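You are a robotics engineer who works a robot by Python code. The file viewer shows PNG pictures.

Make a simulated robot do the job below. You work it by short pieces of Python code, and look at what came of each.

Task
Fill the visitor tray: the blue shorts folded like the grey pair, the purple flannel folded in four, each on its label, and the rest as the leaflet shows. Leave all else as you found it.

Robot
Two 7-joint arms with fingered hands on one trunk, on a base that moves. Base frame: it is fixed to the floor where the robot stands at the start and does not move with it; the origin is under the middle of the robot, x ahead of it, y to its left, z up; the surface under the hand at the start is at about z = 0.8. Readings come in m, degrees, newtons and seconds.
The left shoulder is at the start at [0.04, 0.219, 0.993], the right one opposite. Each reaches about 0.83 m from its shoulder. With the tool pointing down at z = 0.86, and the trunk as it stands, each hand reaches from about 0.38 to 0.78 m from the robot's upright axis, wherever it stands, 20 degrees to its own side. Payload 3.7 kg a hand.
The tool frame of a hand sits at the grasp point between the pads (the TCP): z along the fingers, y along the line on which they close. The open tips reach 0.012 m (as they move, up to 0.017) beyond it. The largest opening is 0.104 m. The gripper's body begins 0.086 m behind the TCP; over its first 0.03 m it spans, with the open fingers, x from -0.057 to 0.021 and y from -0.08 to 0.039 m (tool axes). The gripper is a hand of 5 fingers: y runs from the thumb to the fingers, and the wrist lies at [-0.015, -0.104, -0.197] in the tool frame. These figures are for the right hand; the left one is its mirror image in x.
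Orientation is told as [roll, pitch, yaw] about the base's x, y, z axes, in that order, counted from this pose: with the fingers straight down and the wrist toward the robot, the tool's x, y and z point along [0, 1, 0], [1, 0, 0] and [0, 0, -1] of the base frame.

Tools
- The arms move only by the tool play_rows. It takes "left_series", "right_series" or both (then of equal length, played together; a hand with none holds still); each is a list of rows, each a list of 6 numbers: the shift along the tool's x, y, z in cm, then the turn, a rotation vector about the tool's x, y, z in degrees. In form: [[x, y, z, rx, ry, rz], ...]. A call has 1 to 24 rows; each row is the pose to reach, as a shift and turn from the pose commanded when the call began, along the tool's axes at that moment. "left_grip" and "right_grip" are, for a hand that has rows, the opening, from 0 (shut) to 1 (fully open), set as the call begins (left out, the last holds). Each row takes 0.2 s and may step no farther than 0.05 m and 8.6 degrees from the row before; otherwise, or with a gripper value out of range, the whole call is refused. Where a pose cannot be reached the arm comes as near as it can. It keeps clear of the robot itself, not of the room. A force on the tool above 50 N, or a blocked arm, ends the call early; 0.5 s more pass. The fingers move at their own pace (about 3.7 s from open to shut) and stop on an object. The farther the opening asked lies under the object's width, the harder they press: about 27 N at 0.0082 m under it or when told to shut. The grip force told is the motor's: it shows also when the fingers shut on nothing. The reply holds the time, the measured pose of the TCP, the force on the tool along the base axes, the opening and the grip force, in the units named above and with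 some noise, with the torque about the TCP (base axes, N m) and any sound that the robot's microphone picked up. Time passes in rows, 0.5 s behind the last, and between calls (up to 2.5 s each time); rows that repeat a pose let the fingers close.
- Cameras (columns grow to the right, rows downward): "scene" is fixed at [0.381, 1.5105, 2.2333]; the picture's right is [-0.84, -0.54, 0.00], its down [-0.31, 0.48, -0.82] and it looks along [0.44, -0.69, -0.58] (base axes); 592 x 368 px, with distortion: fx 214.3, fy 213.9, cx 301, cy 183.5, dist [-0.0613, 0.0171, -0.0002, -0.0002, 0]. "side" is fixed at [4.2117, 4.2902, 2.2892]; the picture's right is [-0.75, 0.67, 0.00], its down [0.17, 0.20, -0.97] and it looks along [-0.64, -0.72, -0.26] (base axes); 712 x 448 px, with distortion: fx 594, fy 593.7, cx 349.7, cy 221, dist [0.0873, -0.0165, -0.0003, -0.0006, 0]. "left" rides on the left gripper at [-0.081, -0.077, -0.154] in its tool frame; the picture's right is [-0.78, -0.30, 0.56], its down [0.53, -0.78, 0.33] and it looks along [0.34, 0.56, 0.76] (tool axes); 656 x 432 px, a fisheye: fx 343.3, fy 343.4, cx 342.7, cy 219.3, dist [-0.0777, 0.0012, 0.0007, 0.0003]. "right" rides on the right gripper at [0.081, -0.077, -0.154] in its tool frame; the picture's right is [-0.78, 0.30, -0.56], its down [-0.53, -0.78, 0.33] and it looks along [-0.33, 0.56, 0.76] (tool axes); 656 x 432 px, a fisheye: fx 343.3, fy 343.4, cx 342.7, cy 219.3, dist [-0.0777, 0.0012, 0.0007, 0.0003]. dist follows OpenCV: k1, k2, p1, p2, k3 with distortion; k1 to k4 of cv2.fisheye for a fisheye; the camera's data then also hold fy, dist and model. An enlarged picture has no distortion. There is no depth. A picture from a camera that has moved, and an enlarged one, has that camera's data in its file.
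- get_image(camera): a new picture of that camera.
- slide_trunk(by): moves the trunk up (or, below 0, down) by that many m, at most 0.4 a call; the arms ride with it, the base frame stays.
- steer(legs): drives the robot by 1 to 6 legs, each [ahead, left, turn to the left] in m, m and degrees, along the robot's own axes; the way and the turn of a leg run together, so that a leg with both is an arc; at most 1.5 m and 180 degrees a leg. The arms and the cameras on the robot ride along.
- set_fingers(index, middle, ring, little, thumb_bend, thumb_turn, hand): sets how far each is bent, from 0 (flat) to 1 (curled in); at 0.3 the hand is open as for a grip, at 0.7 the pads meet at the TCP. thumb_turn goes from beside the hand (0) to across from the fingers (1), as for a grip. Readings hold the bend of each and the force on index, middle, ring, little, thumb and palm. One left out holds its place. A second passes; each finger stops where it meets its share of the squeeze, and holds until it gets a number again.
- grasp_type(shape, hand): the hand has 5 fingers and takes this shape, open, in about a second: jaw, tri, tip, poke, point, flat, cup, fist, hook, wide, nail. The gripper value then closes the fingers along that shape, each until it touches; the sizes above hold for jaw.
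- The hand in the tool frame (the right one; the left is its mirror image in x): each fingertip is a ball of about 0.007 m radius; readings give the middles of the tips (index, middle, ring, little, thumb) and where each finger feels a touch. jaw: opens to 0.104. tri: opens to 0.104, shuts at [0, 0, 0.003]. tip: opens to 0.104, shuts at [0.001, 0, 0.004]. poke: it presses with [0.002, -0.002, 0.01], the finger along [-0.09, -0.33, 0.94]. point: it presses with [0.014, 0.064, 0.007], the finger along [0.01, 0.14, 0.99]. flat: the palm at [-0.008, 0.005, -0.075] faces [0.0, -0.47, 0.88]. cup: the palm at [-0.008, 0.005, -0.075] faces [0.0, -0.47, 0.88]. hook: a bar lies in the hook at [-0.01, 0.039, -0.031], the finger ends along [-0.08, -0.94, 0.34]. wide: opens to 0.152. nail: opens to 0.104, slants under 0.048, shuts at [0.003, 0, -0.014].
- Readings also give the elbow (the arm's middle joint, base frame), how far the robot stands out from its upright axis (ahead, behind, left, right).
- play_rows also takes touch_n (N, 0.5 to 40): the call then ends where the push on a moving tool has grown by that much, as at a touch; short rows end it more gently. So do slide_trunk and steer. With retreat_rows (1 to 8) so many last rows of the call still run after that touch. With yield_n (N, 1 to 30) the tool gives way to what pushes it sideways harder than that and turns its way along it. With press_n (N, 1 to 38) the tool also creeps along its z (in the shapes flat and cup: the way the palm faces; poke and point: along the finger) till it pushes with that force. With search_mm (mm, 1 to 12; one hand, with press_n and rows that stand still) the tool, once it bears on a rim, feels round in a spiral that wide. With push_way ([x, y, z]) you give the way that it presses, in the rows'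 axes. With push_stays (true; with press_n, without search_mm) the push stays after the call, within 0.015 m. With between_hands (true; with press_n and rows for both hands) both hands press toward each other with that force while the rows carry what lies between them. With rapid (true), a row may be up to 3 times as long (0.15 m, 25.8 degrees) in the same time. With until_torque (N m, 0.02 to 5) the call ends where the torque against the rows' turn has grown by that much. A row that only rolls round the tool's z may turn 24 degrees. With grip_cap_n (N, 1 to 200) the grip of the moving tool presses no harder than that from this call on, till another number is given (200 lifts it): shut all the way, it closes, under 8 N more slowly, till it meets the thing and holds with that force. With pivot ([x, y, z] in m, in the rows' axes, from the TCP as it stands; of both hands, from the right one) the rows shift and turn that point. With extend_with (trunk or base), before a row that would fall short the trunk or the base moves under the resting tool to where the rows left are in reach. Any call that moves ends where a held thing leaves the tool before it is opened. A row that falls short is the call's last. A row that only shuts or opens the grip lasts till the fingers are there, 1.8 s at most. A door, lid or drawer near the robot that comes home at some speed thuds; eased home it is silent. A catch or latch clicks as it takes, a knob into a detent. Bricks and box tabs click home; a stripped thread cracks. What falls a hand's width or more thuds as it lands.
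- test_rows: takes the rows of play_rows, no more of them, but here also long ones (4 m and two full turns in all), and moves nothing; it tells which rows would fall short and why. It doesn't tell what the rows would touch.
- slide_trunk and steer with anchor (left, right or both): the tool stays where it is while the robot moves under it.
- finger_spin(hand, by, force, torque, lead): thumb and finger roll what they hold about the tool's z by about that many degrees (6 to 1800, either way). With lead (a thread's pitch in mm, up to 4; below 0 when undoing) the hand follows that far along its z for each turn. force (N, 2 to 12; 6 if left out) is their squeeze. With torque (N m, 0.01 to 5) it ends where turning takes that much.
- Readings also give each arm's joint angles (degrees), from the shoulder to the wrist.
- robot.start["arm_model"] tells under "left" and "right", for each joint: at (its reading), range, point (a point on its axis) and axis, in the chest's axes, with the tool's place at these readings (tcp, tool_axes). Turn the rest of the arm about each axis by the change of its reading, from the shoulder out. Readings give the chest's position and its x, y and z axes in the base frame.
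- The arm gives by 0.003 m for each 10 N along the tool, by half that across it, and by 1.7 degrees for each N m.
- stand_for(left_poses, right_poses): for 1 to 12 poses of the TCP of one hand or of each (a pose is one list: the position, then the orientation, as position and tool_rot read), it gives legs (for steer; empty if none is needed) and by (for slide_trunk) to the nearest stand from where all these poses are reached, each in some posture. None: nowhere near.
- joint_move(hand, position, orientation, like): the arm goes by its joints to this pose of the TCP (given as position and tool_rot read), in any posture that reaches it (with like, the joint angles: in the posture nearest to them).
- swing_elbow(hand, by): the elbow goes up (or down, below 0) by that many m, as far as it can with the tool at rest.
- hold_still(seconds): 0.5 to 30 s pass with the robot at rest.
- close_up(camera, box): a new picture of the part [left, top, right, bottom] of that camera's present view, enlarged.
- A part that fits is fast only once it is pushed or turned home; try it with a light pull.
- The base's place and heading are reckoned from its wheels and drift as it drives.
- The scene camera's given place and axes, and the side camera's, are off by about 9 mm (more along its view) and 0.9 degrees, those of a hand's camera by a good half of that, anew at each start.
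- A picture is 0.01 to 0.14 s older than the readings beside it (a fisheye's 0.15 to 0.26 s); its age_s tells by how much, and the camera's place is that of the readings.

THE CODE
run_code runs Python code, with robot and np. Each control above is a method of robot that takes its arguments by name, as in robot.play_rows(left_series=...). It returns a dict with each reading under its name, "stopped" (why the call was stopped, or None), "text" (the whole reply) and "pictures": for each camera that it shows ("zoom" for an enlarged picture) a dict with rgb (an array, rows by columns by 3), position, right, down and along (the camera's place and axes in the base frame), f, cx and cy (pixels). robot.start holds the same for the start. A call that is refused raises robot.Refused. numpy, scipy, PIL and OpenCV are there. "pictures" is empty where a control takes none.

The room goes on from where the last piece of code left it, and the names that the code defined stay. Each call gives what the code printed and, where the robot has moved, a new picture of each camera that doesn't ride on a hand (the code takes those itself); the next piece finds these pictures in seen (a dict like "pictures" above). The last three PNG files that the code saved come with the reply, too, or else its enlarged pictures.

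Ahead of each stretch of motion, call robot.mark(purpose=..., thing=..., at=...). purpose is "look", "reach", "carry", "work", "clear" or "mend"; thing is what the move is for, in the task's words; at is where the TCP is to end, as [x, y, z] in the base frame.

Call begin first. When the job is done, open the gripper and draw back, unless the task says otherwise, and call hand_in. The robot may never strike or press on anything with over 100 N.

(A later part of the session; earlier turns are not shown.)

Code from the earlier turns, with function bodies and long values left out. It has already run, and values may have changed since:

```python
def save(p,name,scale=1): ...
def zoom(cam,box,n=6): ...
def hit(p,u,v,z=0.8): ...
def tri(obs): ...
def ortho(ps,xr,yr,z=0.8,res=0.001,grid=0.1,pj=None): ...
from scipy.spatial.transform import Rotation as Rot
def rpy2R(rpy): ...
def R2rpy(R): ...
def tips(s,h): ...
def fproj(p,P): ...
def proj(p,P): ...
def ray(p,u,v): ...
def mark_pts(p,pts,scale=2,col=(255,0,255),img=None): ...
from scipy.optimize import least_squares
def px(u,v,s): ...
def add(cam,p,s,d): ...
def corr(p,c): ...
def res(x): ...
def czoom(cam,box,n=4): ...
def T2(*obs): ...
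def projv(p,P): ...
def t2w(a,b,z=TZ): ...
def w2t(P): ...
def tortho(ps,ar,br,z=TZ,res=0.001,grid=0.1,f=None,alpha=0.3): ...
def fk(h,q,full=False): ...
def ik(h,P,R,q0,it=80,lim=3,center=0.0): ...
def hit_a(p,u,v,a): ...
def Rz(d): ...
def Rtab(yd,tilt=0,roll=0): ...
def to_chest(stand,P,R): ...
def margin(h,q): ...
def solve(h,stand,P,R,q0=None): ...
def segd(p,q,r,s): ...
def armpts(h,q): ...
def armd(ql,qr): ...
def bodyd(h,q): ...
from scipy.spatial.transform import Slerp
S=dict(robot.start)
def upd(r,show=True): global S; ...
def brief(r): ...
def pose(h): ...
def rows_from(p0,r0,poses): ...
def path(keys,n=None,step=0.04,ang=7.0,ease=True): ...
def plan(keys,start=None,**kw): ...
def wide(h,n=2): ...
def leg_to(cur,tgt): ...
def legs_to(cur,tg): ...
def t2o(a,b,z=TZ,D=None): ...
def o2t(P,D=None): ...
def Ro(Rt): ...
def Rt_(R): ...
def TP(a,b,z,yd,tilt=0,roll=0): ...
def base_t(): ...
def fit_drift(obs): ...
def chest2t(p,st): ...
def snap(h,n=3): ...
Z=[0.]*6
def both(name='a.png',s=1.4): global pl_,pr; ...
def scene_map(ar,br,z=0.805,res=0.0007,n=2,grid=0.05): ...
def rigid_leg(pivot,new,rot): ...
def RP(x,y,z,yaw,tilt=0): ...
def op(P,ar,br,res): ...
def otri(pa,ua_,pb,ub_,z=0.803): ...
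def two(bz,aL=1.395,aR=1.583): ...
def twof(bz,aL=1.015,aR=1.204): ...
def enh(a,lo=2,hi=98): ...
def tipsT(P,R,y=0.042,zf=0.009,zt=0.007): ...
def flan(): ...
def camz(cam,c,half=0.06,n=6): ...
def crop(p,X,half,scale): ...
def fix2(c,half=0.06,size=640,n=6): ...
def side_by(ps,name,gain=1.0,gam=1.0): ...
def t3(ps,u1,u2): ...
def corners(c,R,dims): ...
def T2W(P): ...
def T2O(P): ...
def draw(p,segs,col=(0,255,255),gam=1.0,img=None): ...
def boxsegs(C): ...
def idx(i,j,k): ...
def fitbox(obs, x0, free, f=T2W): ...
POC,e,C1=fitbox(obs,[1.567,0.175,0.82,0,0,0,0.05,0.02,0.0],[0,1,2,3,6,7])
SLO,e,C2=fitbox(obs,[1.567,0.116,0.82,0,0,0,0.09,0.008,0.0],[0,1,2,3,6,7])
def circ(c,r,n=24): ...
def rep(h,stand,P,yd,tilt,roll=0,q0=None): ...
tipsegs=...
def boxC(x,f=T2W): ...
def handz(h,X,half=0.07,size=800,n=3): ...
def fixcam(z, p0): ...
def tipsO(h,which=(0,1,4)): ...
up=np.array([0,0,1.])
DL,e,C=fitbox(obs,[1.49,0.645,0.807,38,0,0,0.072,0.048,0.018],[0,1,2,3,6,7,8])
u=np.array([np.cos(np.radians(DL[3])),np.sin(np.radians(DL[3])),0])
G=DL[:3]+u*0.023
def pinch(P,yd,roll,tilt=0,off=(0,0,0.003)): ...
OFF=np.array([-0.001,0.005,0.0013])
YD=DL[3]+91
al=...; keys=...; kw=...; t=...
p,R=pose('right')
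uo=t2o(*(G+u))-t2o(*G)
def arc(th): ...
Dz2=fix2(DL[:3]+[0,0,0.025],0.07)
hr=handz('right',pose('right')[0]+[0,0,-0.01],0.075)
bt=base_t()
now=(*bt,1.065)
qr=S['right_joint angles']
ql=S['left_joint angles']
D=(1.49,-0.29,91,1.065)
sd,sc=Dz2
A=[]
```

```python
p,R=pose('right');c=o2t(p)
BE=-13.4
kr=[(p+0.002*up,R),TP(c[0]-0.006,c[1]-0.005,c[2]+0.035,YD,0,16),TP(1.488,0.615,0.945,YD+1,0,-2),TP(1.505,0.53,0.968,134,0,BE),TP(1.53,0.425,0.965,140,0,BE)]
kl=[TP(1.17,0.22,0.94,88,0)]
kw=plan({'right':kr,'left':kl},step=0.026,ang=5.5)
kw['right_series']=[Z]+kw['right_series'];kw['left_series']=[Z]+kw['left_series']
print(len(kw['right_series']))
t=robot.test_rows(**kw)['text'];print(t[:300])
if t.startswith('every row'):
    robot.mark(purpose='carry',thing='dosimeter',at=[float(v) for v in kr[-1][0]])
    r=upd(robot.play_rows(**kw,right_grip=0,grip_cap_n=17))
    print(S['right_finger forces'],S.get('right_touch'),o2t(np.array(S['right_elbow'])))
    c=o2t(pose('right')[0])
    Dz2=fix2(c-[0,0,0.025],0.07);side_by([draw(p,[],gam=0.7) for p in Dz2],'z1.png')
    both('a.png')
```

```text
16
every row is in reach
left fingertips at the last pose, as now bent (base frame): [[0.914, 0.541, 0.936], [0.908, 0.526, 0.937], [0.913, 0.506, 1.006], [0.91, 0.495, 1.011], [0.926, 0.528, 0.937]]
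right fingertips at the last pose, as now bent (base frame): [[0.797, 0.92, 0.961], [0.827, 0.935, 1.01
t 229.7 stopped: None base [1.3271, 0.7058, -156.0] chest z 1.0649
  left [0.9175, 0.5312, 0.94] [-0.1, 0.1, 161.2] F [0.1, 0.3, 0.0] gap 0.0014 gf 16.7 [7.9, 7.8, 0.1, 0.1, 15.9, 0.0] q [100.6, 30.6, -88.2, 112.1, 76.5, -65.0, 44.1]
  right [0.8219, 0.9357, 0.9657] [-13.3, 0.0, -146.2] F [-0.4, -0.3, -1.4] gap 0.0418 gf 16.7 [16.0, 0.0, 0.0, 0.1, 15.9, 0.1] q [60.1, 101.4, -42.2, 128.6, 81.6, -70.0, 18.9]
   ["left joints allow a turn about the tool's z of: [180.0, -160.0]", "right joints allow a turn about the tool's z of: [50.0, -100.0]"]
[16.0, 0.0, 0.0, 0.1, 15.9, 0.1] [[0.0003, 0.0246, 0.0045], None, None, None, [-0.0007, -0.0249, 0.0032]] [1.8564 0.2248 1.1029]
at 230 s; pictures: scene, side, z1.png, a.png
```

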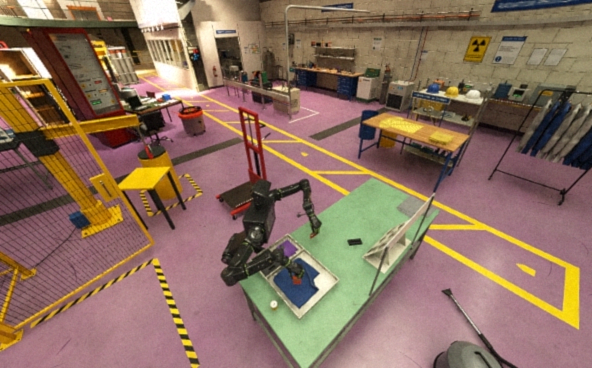

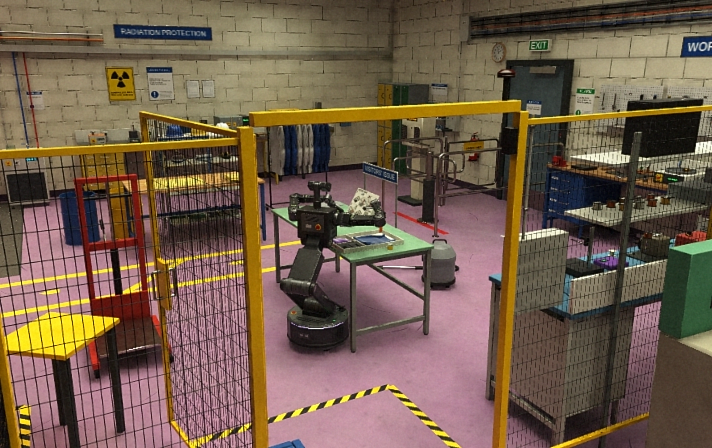

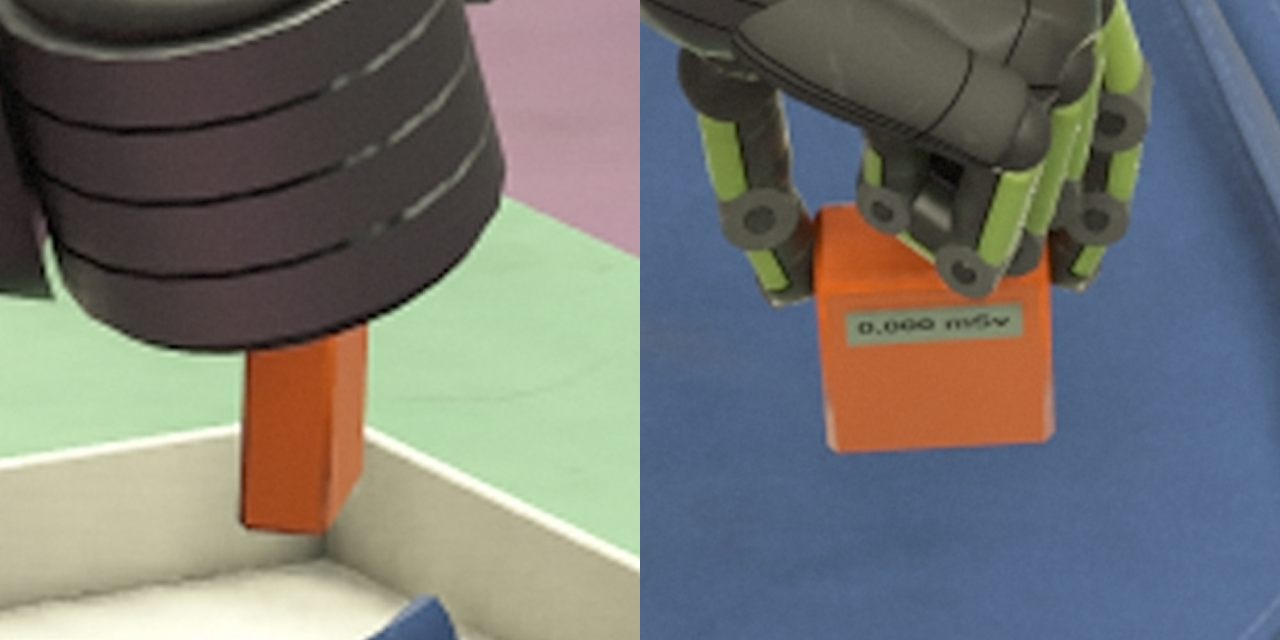

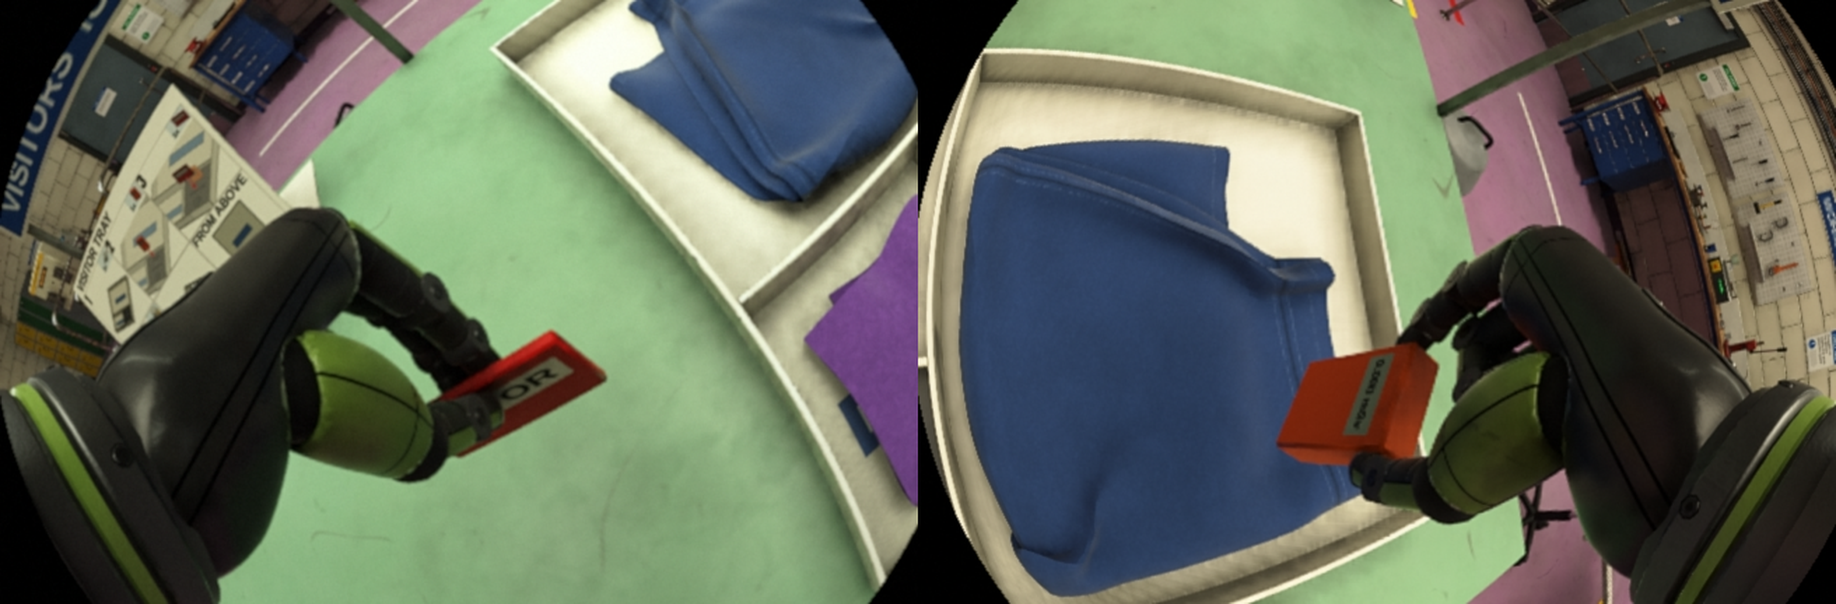

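```python
legs=legs_to(base_t(),[(1.49,-0.29,91)]);print(legs)
robot.mark(purpose='carry',thing='dosimeter',at=[float(v) for v in t2o(1.57,0.179,0.87)])
r=upd(robot.steer(legs=legs,anchor='both'))
print(base_t(),o2t(pose('right')[0]),o2t(pose('left')[0]),o2t(np.array(S['right_elbow'])))
c=o2t(pose('right')[0])
Dz2=fix2(c-[0,0,0.025],0.06,800);side_by([draw(p,[],gam=0.7) for p in Dz2],'z1.png')
c=o2t(pose('left')[0])
Bz2=fix2(c-[0,0,0.02],0.065,800);side_by([draw(p,[],gam=0.7) for p in Bz2],'z2.png')
```

```text
[[-0.17175526815149303, 0.025104809723345004, -39.46442769273807]]
t 236.2 stopped: None base [1.4957, 0.6948, 164.4] chest z 1.0654
  left [0.9147, 0.5319, 0.9397] [-0.2, -0.1, 161.0] F [-0.2, 0.0, 0.1] gap 0.0016 gf 16.7 [7.1, 8.0, 0.0, 0.1, 14.9, 0.0] q [100.1, 67.8, -88.7, 107.8, 73.9, -69.4, 39.8]
  right [0.82, 0.9357, 0.9653] [-13.3, 0.1, -146.3] F [-0.2, 0.3, -1.0] gap 0.0416 gf 17.2 [16.3, 0.1, 0.0, 0.0, 16.2, 0.0] q [90.3, 1.0, -51.4, 30.4, 61.4, -70.0, -30.3]
[ 1.4906 -0.2886 90.8644] [1.5302 0.4277 0.9653] [1.1698 0.2224 0.9397] [1.6933 0.0712 1.0799]
at 236 s; pictures: scene, side, z1.png, z2.png
```

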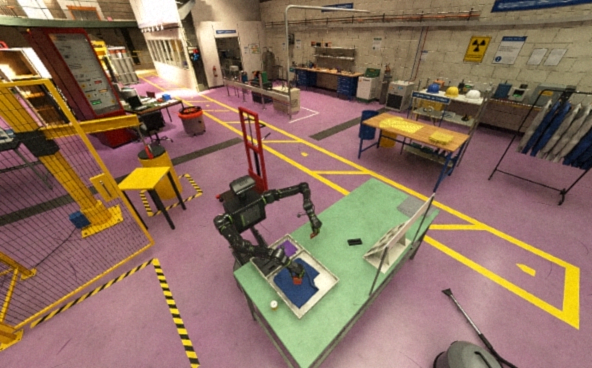

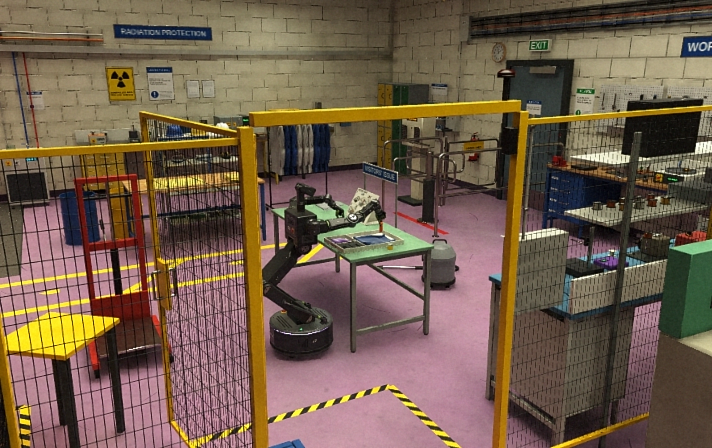

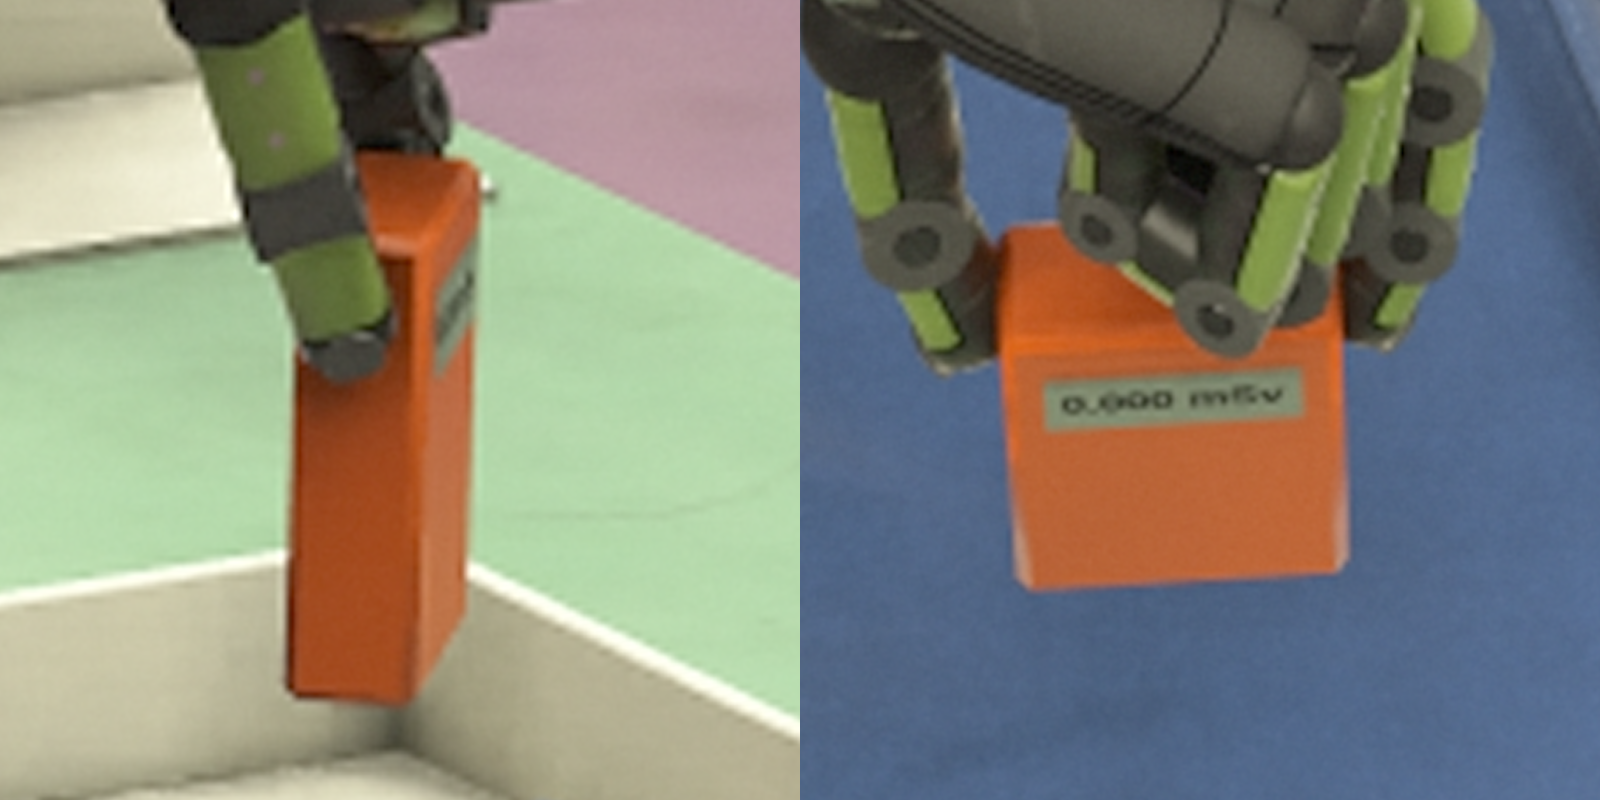

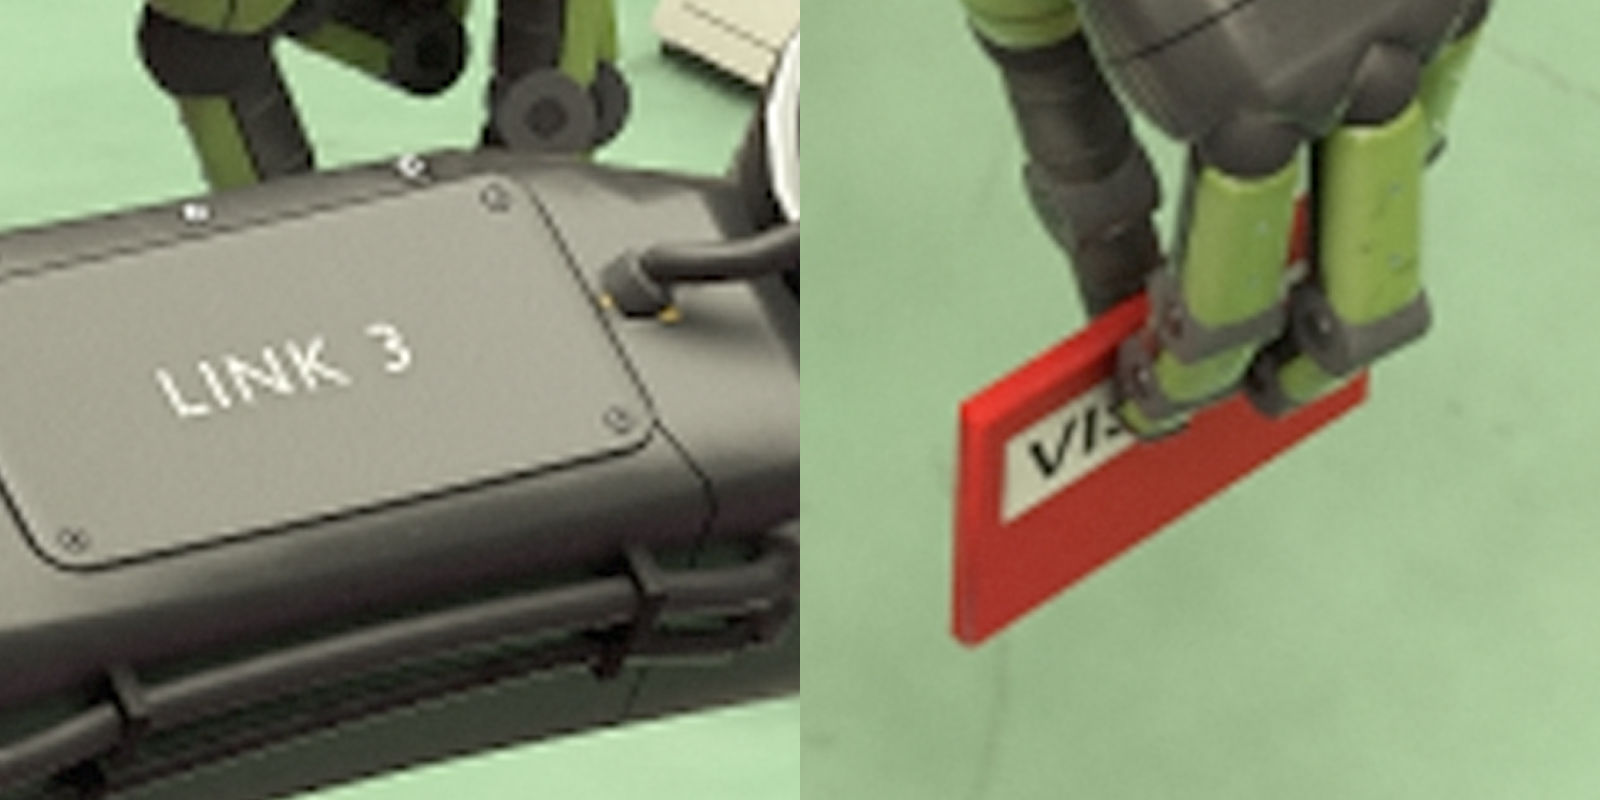

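```python
sd,sc=Dz2
obs=[(sd,(1,-1,-1),(287,693)),(sd,(1,1,-1),(415,708)),(sd,(-1,1,-1),(468,615)),(sd,(-1,1,1),(481,163)),(sd,(1,1,1),(428,255)),
(sc,(1,1,-1),(222,593)),(sc,(-1,1,-1),(551,572)),(sc,(1,1,1),(203,352)),(sc,(1,-1,1),(198,228)),(sc,(-1,1,1),(543,332))]
X,e,C=fitbox(obs,[1.53,0.43,0.94,-40,0,0,0.049,0.019,0.070],[0,1,2,3,4,5]);print(np.round(X,4),e)
side_by([draw(p,boxsegs(C),gam=0.7) for p in Dz2],'z2.png')
def Robj(x): return Rot.from_euler('ZXY',x[3:6],degrees=True).as_matrix()
RT2O=Ro(np.eye(3))
def place(h,x,centre,Rgoal=np.eye(3)):
    """hand pose (odom) that takes the held box from measured pose x to centre/Rgoal (table frame)"""
    p,R=pose(h);pt=o2t(p);Q=Rgoal@Robj(x).T
    return t2o(*(np.array(centre)+Q@(pt-x[:3]))),RT2O@Q@RT2O.T@R
PK=np.array([1.5698,0.1791,0.8264])
goal=place('right',X,PK+[0,0,0.035+0.016])
print(o2t(goal[0]),R2rpy(goal[1]))
mid=(t2o(1.565,0.25,0.945),Slerp([0,1],Rot.from_matrix([pose('right')[1],goal[1]]))(0.8).as_matrix())
kw=plan({'right':[mid,(goal[0]+0.018*up+(mid[0]-goal[0])*[0.1,0.1,0],goal[1]),goal]},step=0.028,ang=5.5);print(len(kw['right_series']))
t=robot.test_rows(**kw)['text'];print(t[:200])
if t.startswith('every row') and np.abs(e).max()<2.5:
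    robot.mark(purpose='carry',thing='dosimeter',at=[float(v) for v in goal[0]-0.034*up])
    r=upd(robot.play_rows(**kw))
    XG=np.array([*(PK+[0,0,0.051]),0,0,0,0.049,0.019,0.070])
    Dz2=fix2(PK+[0,0,0.035],0.06,800);side_by([draw(p,boxsegs(boxC(XG))+boxsegs(boxC(POC)),gam=0.7) for p in Dz2],'z1.png')
    hr=handz('right',t2o(*(PK+[0,0,0.03])),0.06);save(draw(hr,[],gam=0.6),'z3.png')
```

```text
[  1.5318   0.4241   0.9366 -39.0389  -1.1903   0.3086   0.049    0.019    0.07  ] [ 0.   0.4 -0.2 -0.4 -0.3 -0.2 -0.1  0.2  0.  -0.4  0.5  0.1 -0.3  0.3  0.1  0.1  0.5  0.1 -0.7  0. ]
[1.5661 0.1803 0.9061] [ -14.4945    0.392  -107.263 ]
11
every row is in reach
right fingertips at the last pose, as now bent (base frame): [[1.059, 0.874, 0.901], [1.075, 0.901, 0.965], [1.063, 0.907, 0.975], [1.053, 0.911, 0.982], [1.076, 0.931, 0.903]]
t 239.6 stopped: None base [1.4957, 0.6949, 164.4] chest z 1.0646
  left [0.9149, 0.5321, 0.9398] [-0.2, -0.1, 161.0] F [-0.1, -0.3, 0.0] gap 0.0022 gf 17.1 [7.0, 8.1, 0.1, 0.0, 15.0, 0.0] q [100.1, 67.8, -88.7, 107.6, 74.1, -69.4, 39.6]
  right [1.0685, 0.902, 0.9047] [-14.5, 0.5, -107.2] F [-0.1, 0.0, -0.9] gap 0.0418 gf 17.0 [16.1, 0.1, 0.1, 0.0, 15.9, 0.1] q [61.2, 35.4, -44.1, 108.2, 80.8, -84.0, -33.2]
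   ["right joints allow a turn about the tool's z of: [100.0, -160.0]"]
at 240 s; pictures: scene, side, z2.png, z1.png, z3.png
```

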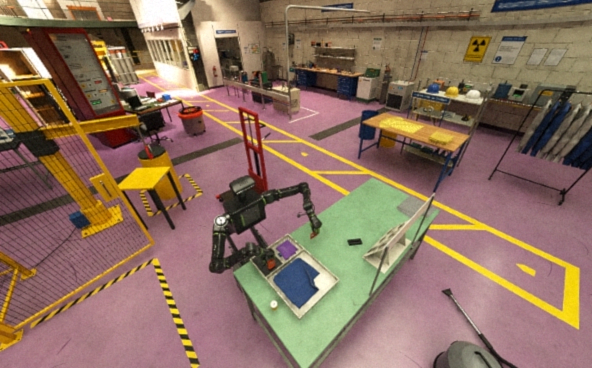

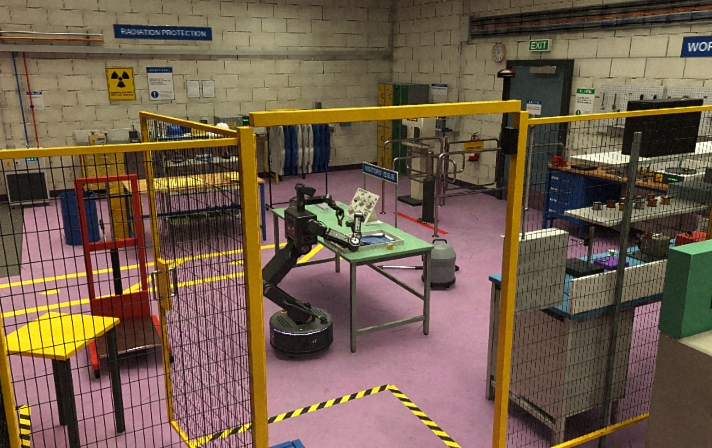

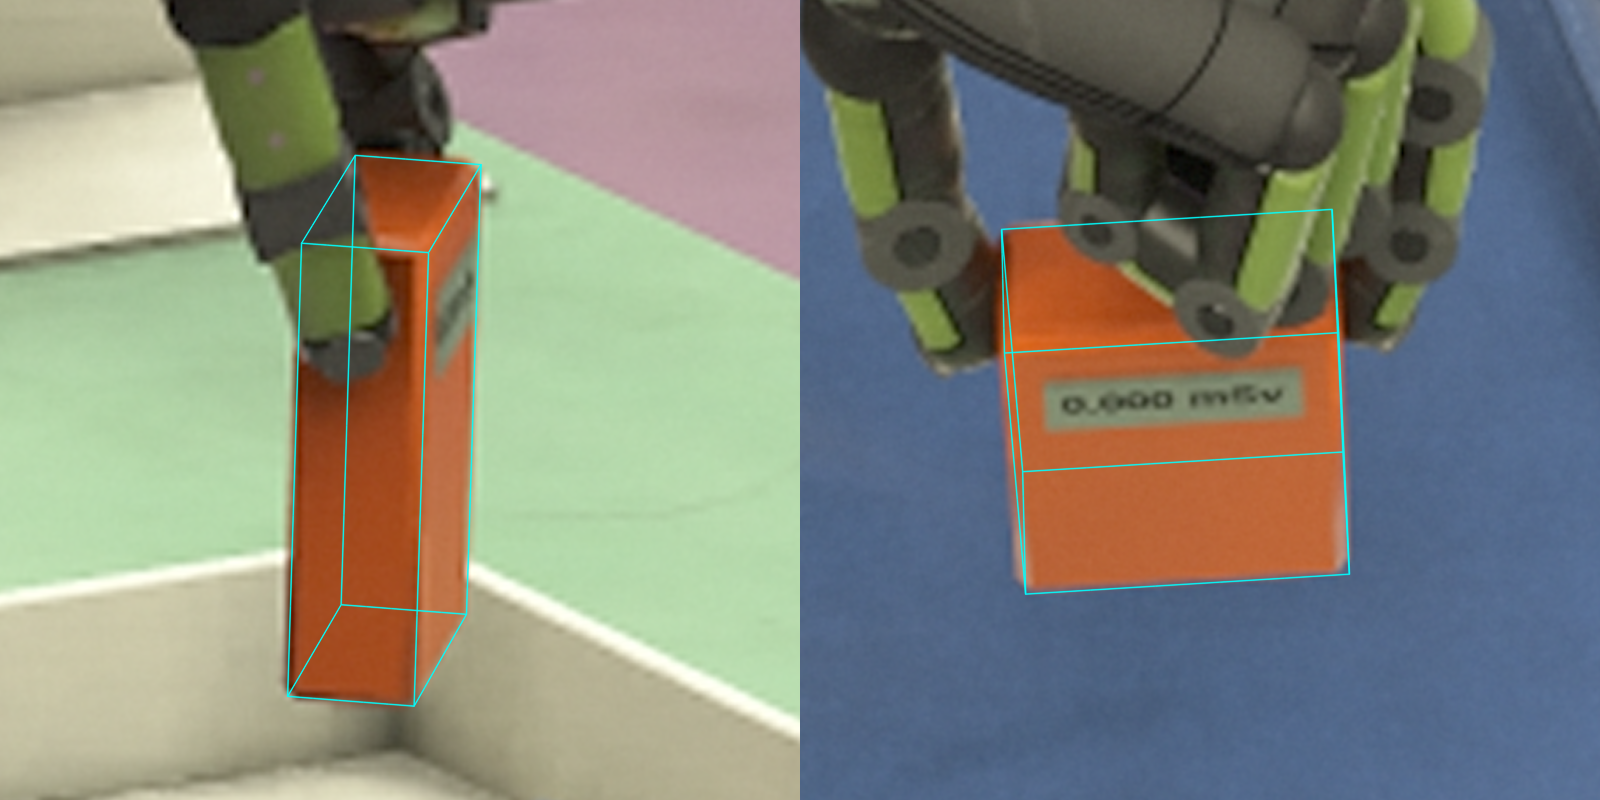

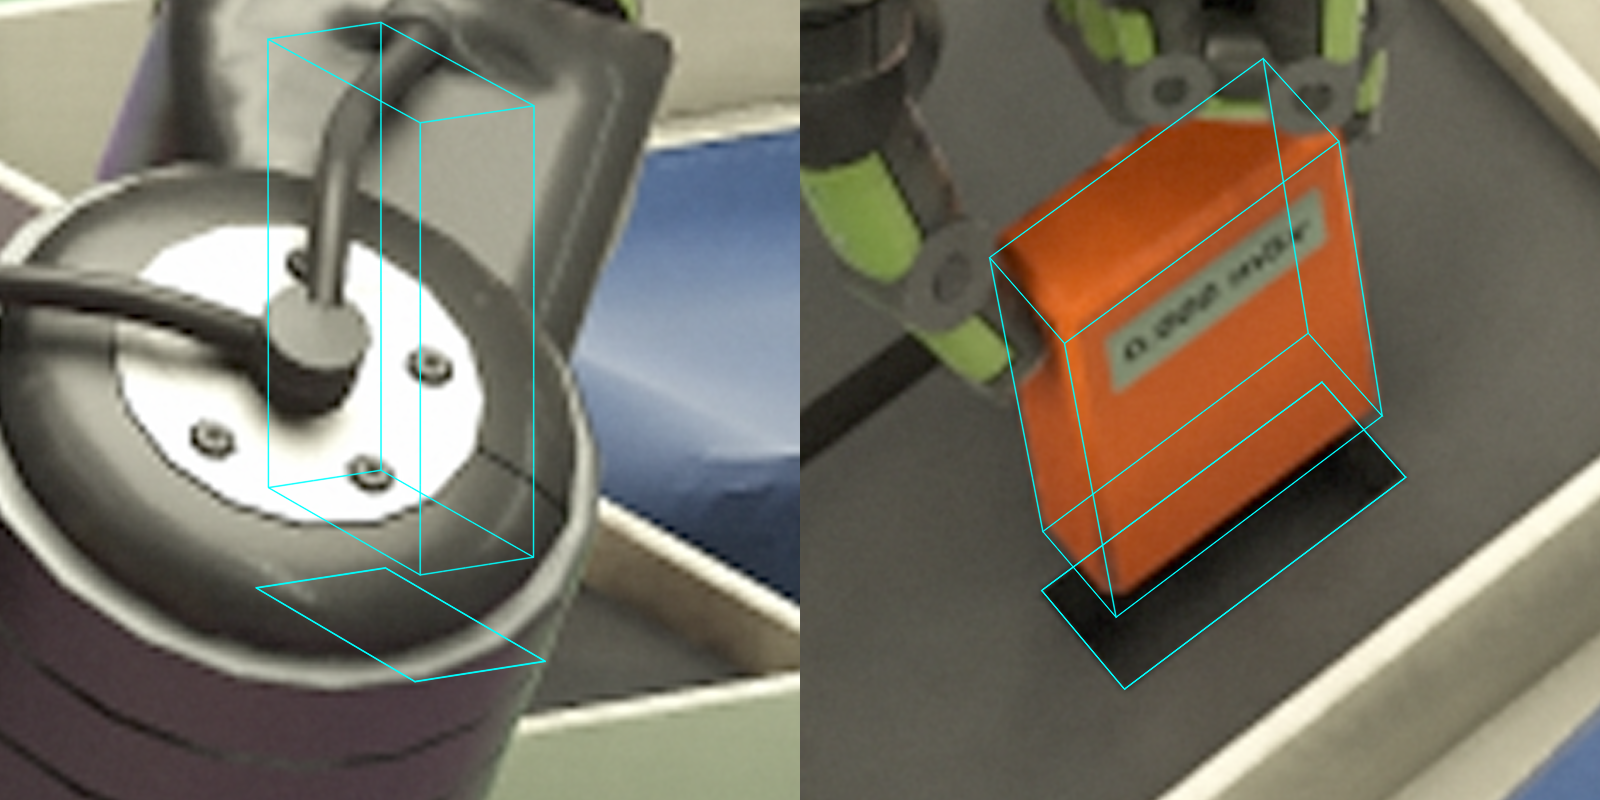

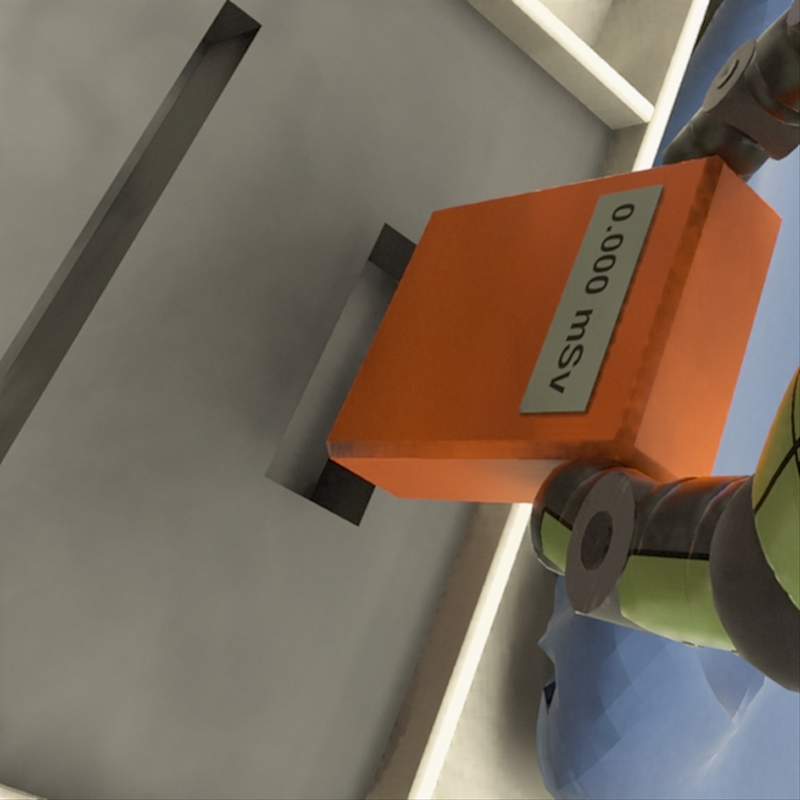

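```python
print(o2t(np.array(S['right_elbow'])))
def cam2w(p):
    """hand camera picture, odom -> true world frame (by the present drift)"""
    q=dict(p);f=lambda X:t2w(*o2t(X));q['position']=f(p['position'])
    for k in('right','down','along'): q[k]=f(p['position']+p[k])-q['position']
    return q
def refit(p,marks):
    """shift (and yaw) a camera so that known table points fall on their pixels"""
    def mk(v):
        q=dict(p);q['position']=p['position']+v[:3]*1e-3;Q=Rot.from_rotvec(np.radians(v[3:])).as_matrix()
        for k in('right','down','along'): q[k]=Q@p[k]
        return q
    def res(v):
        q=mk(v);return np.concatenate([np.concatenate([(proj(q,t2w(*P))-uv)*((t2w(*P)-q['position'])@q['along'])/q['f']*1000/0.25 for P,uv in marks]),v[:3]/[6,6,3],v[3:]/[0.4,0.4,1.0]])
    s=least_squares(res,np.zeros(6));print('cam fix',np.round(s.x,2),np.round(s.fun[:-6]*0.25,2));return mk(s.x)
def tc(x,s): return corners(x[:3],Robj(x),x[6:9])[idx(*s)]
POC[:4]=[1.5698,0.1791,0.8264,0];SLO[:4]=[1.570,0.122,0.8264,0]
hw=refit(cam2w(hr),[(tc(POC,(-1,-1,1)),(385,223)),(tc(POC,(1,-1,1)),(264,475)),(tc(POC,(1,1,1)),(359,526)),(tc(SLO,(-1,1,1)),(262,26))])
sc=Dz2[1]
obs=[(hw,(-1,-1,-1),(432,211)),(hw,(1,-1,-1),(326,454)),(hw,(1,1,-1),(400,499)),(hw,(-1,-1,1),(722,156)),(hw,(-1,1,1),(782,215)),(hw,(1,-1,1),(628,455)),
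(sc,(1,1,-1),(312,606)),(sc,(-1,1,-1),(582,406)),(sc,(1,-1,-1),(238,520)),(sc,(1,-1,1),(188,246)),(sc,(-1,1,1),(541,130)),(sc,(1,1,1),(263,330))]
X,e,C=fitbox(obs,XG,[0,1,2,3,4,5]);print(np.round(X,4),e)
print('foot',np.round(X[:3]+Robj(X)@[0,0,-0.035]-PK,4))
side_by([draw(p,boxsegs(C)+boxsegs(boxC(POC))+boxsegs(boxC(SLO)),gam=0.7) for p in(hw,sc)],'z1.png')
```

```text
[ 1.8768 -0.0029  0.949 ]
cam fix [ 5.23 -1.41  0.16 -0.16 -0.07  0.05] [ 0.3   0.12  0.18  0.09 -0.3  -0.13 -0.18 -0.08]
[ 1.5678  0.1774  0.8776 -0.1041 -0.6968 -0.7883  0.049   0.019   0.07  ] [ 0.2  0.2 -0.9  0.9  0.5  1.2 -1.3  0.6  0.4  1.7 -1.6  1.4  0.5 -1.1 -0.1 -0.8  0.6 -1.2  1.5 -1.2  0.9 -0.6  1.4 -0.8]
foot [-0.0015 -0.0021  0.0163]
at 240 s; pictures: z1.png
```

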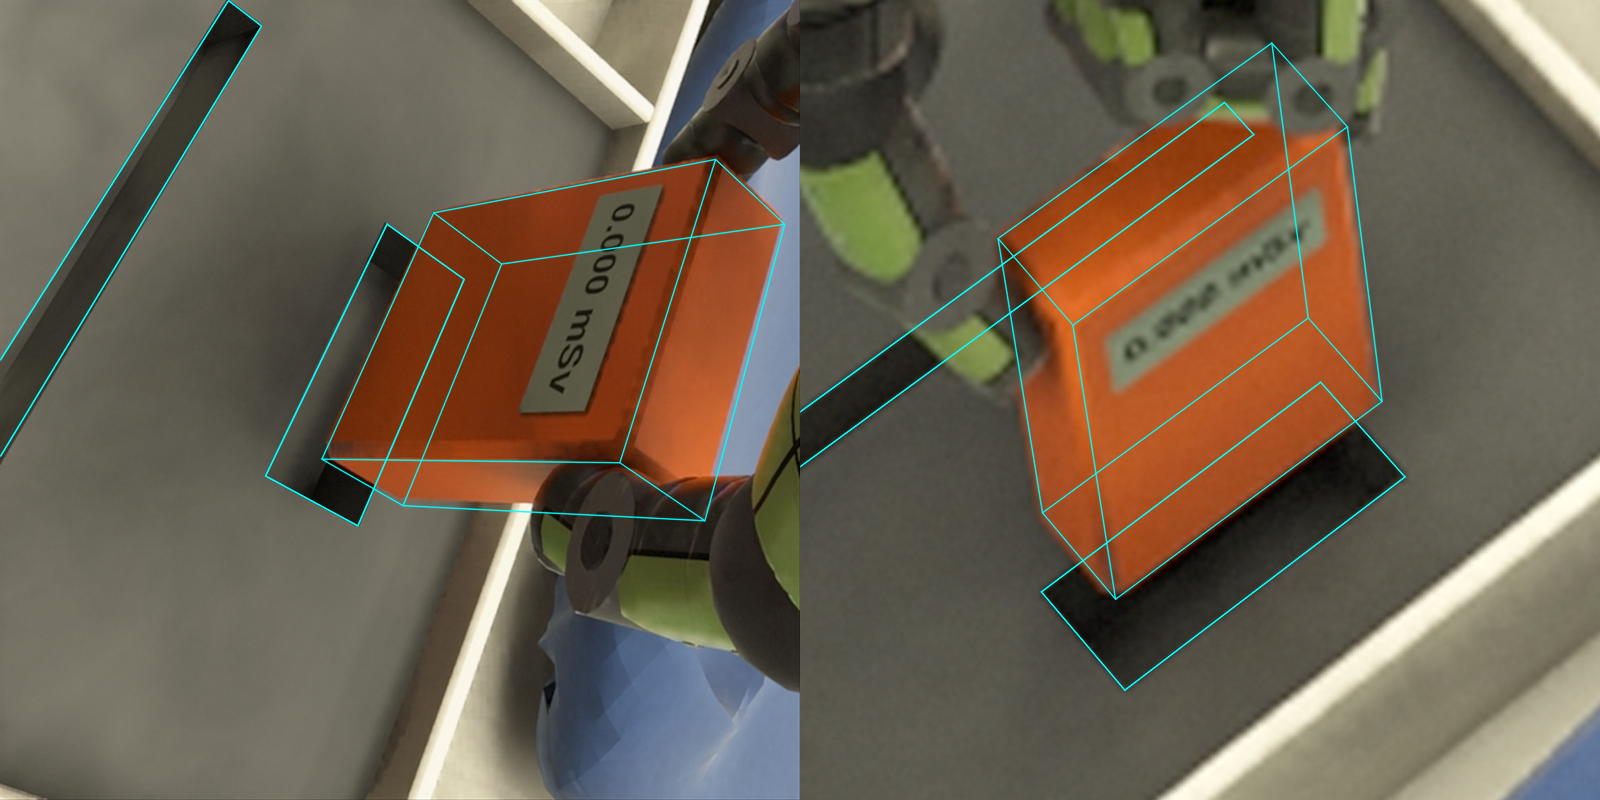

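```python
def nudge(h,steps,Q=None):
    """rows for shifts (table axes, m) from the commanded pose"""
    p,R=pose(h);return rows_from(p,R,[(p+RT2O@np.array(s),R if Q is None else RT2O@Q@RT2O.T@R) for s in steps])
robot.mark(purpose='carry',thing='dosimeter',at=[float(v) for v in pose('right')[0]-0.033*up])
r=upd(robot.play_rows(right_series=nudge('right',[(0.001,0.0015,-0.005),(0.0015,0.0022,-0.010),(0.0015,0.0022,-0.0125)])))
XG=np.array([*(PK+[0,0,0.0375]),0,0,0,0.049,0.019,0.070])
Dz2=fix2(PK+[0,0,0.015],0.045,800)
hr=handz('right',t2o(*(PK+[0,0,0.012])),0.045)
side_by([draw(hr,[],gam=0.6),draw(Dz2[1],boxsegs(boxC(XG))+boxsegs(boxC(POC)),gam=0.6)],'z1.png')
```

```text
t 240.5 stopped: None base [1.4957, 0.6949, 164.4] chest z 1.0646
  left [0.9149, 0.532, 0.9398] [-0.2, -0.1, 161.0] F [-0.3, 0.0, 0.2] gap 0.0022 gf 16.6 [6.8, 8.1, 0.0, 0.1, 14.9, 0.0] q [100.1, 67.8, -88.7, 107.6, 74.1, -69.4, 39.6]
  right [1.0669, 0.9038, 0.8927] [-14.5, 0.5, -107.2] F [-0.1, 0.2, -0.6] gap 0.0418 gf 17.5 [16.0, 0.1, 0.0, 0.0, 16.1, 0.0] q [59.7, 35.7, -44.5, 107.9, 80.0, -82.9, -34.4]
   ["right joints allow a turn about the tool's z of: [100.0, -160.0]"]
at 241 s; pictures: scene, side, z1.png
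```

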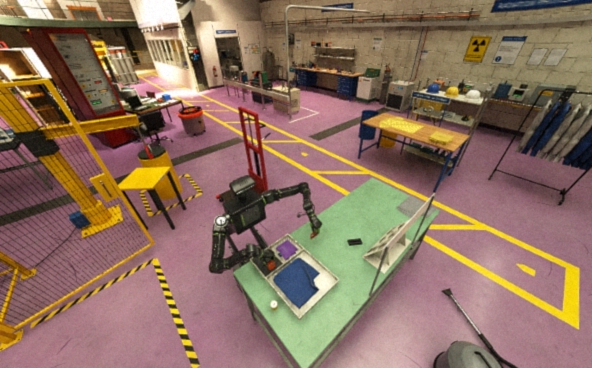

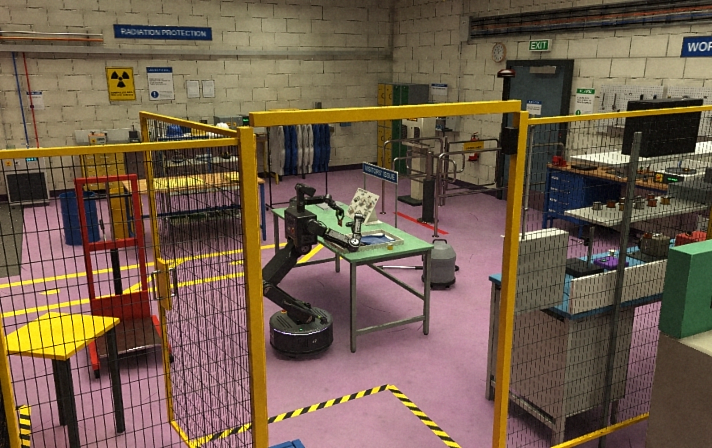

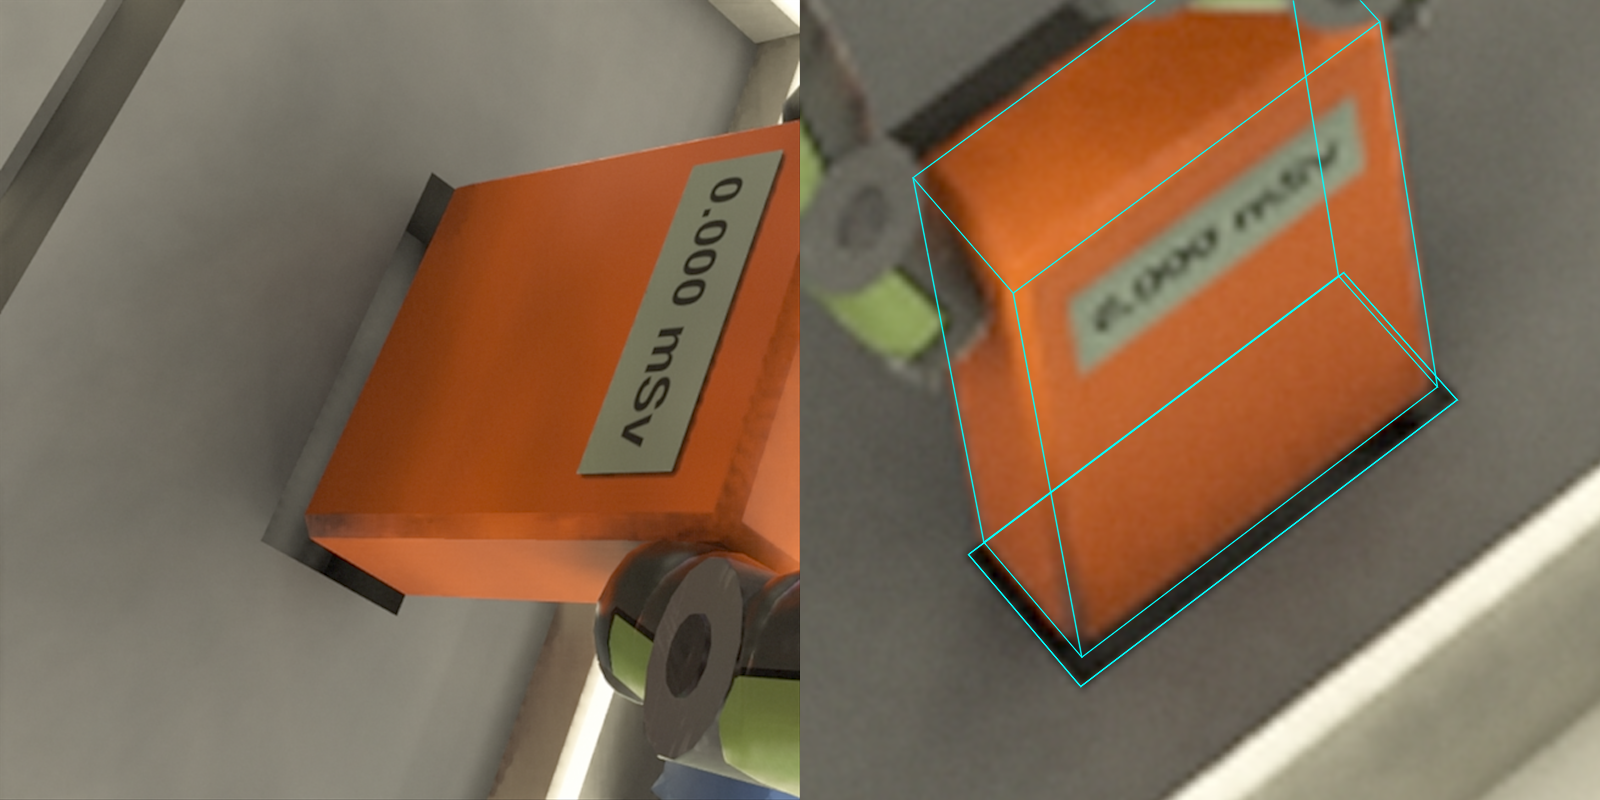

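```python
z0=pose('right')[0][2]
robot.mark(purpose='carry',thing='dosimeter',at=[float(v) for v in pose('right')[0]-0.021*up])
r=upd(robot.play_rows(right_series=nudge('right',[(0,0,-d/1000) for d in(2.5,5,9,13,16.5,18.5,20,21,22,23,24,25,26)]),touch_n=3))
print('went',z0-pose('right')[0][2])
Dz2=fix2(PK+[0,0,0.015],0.05,800)
hr=handz('right',t2o(*(PK+[0,0,0.012])),0.05)
side_by([draw(hr,[],gam=0.6),draw(Dz2[1],boxsegs(boxC(POC)),gam=0.6)],'z1.png')
```

```text
t 243.6 stopped: stopped in row 13 (right hand): the force on the tool changed by as much as was asked; the commanded pose now lies on the row's line, as far along as the tool got base [1.4957, 0.6949, 164.4] chest z 1.0646
  left [0.9149, 0.5321, 0.9398] [-0.2, -0.1, 161.0] F [0.1, 0.2, -0.1] gap 0.0024 gf 17.0 [7.8, 6.7, 0.0, 0.0, 14.3, 0.0] q [100.1, 67.7, -88.7, 107.5, 74.1, -69.4, 39.6]
  right [1.067, 0.9041, 0.8701] [-14.5, 0.5, -107.2] F [0.0, 0.2, 0.3] gap 0.0416 gf 16.5 [16.0, 0.1, 0.0, 0.1, 16.2, 0.0] q [56.9, 36.2, -45.3, 108.1, 78.3, -80.5, -35.8]
   ["right joints allow a turn about the tool's z of: [100.0, -160.0]", "stopped in row 13 (right hand): the force on the tool changed by as much as was asked; the commanded pose now lies on the row's line, as far along as the tool got"]
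went 0.022600000000000064
at 244 s; pictures: scene, side, z1.png
```

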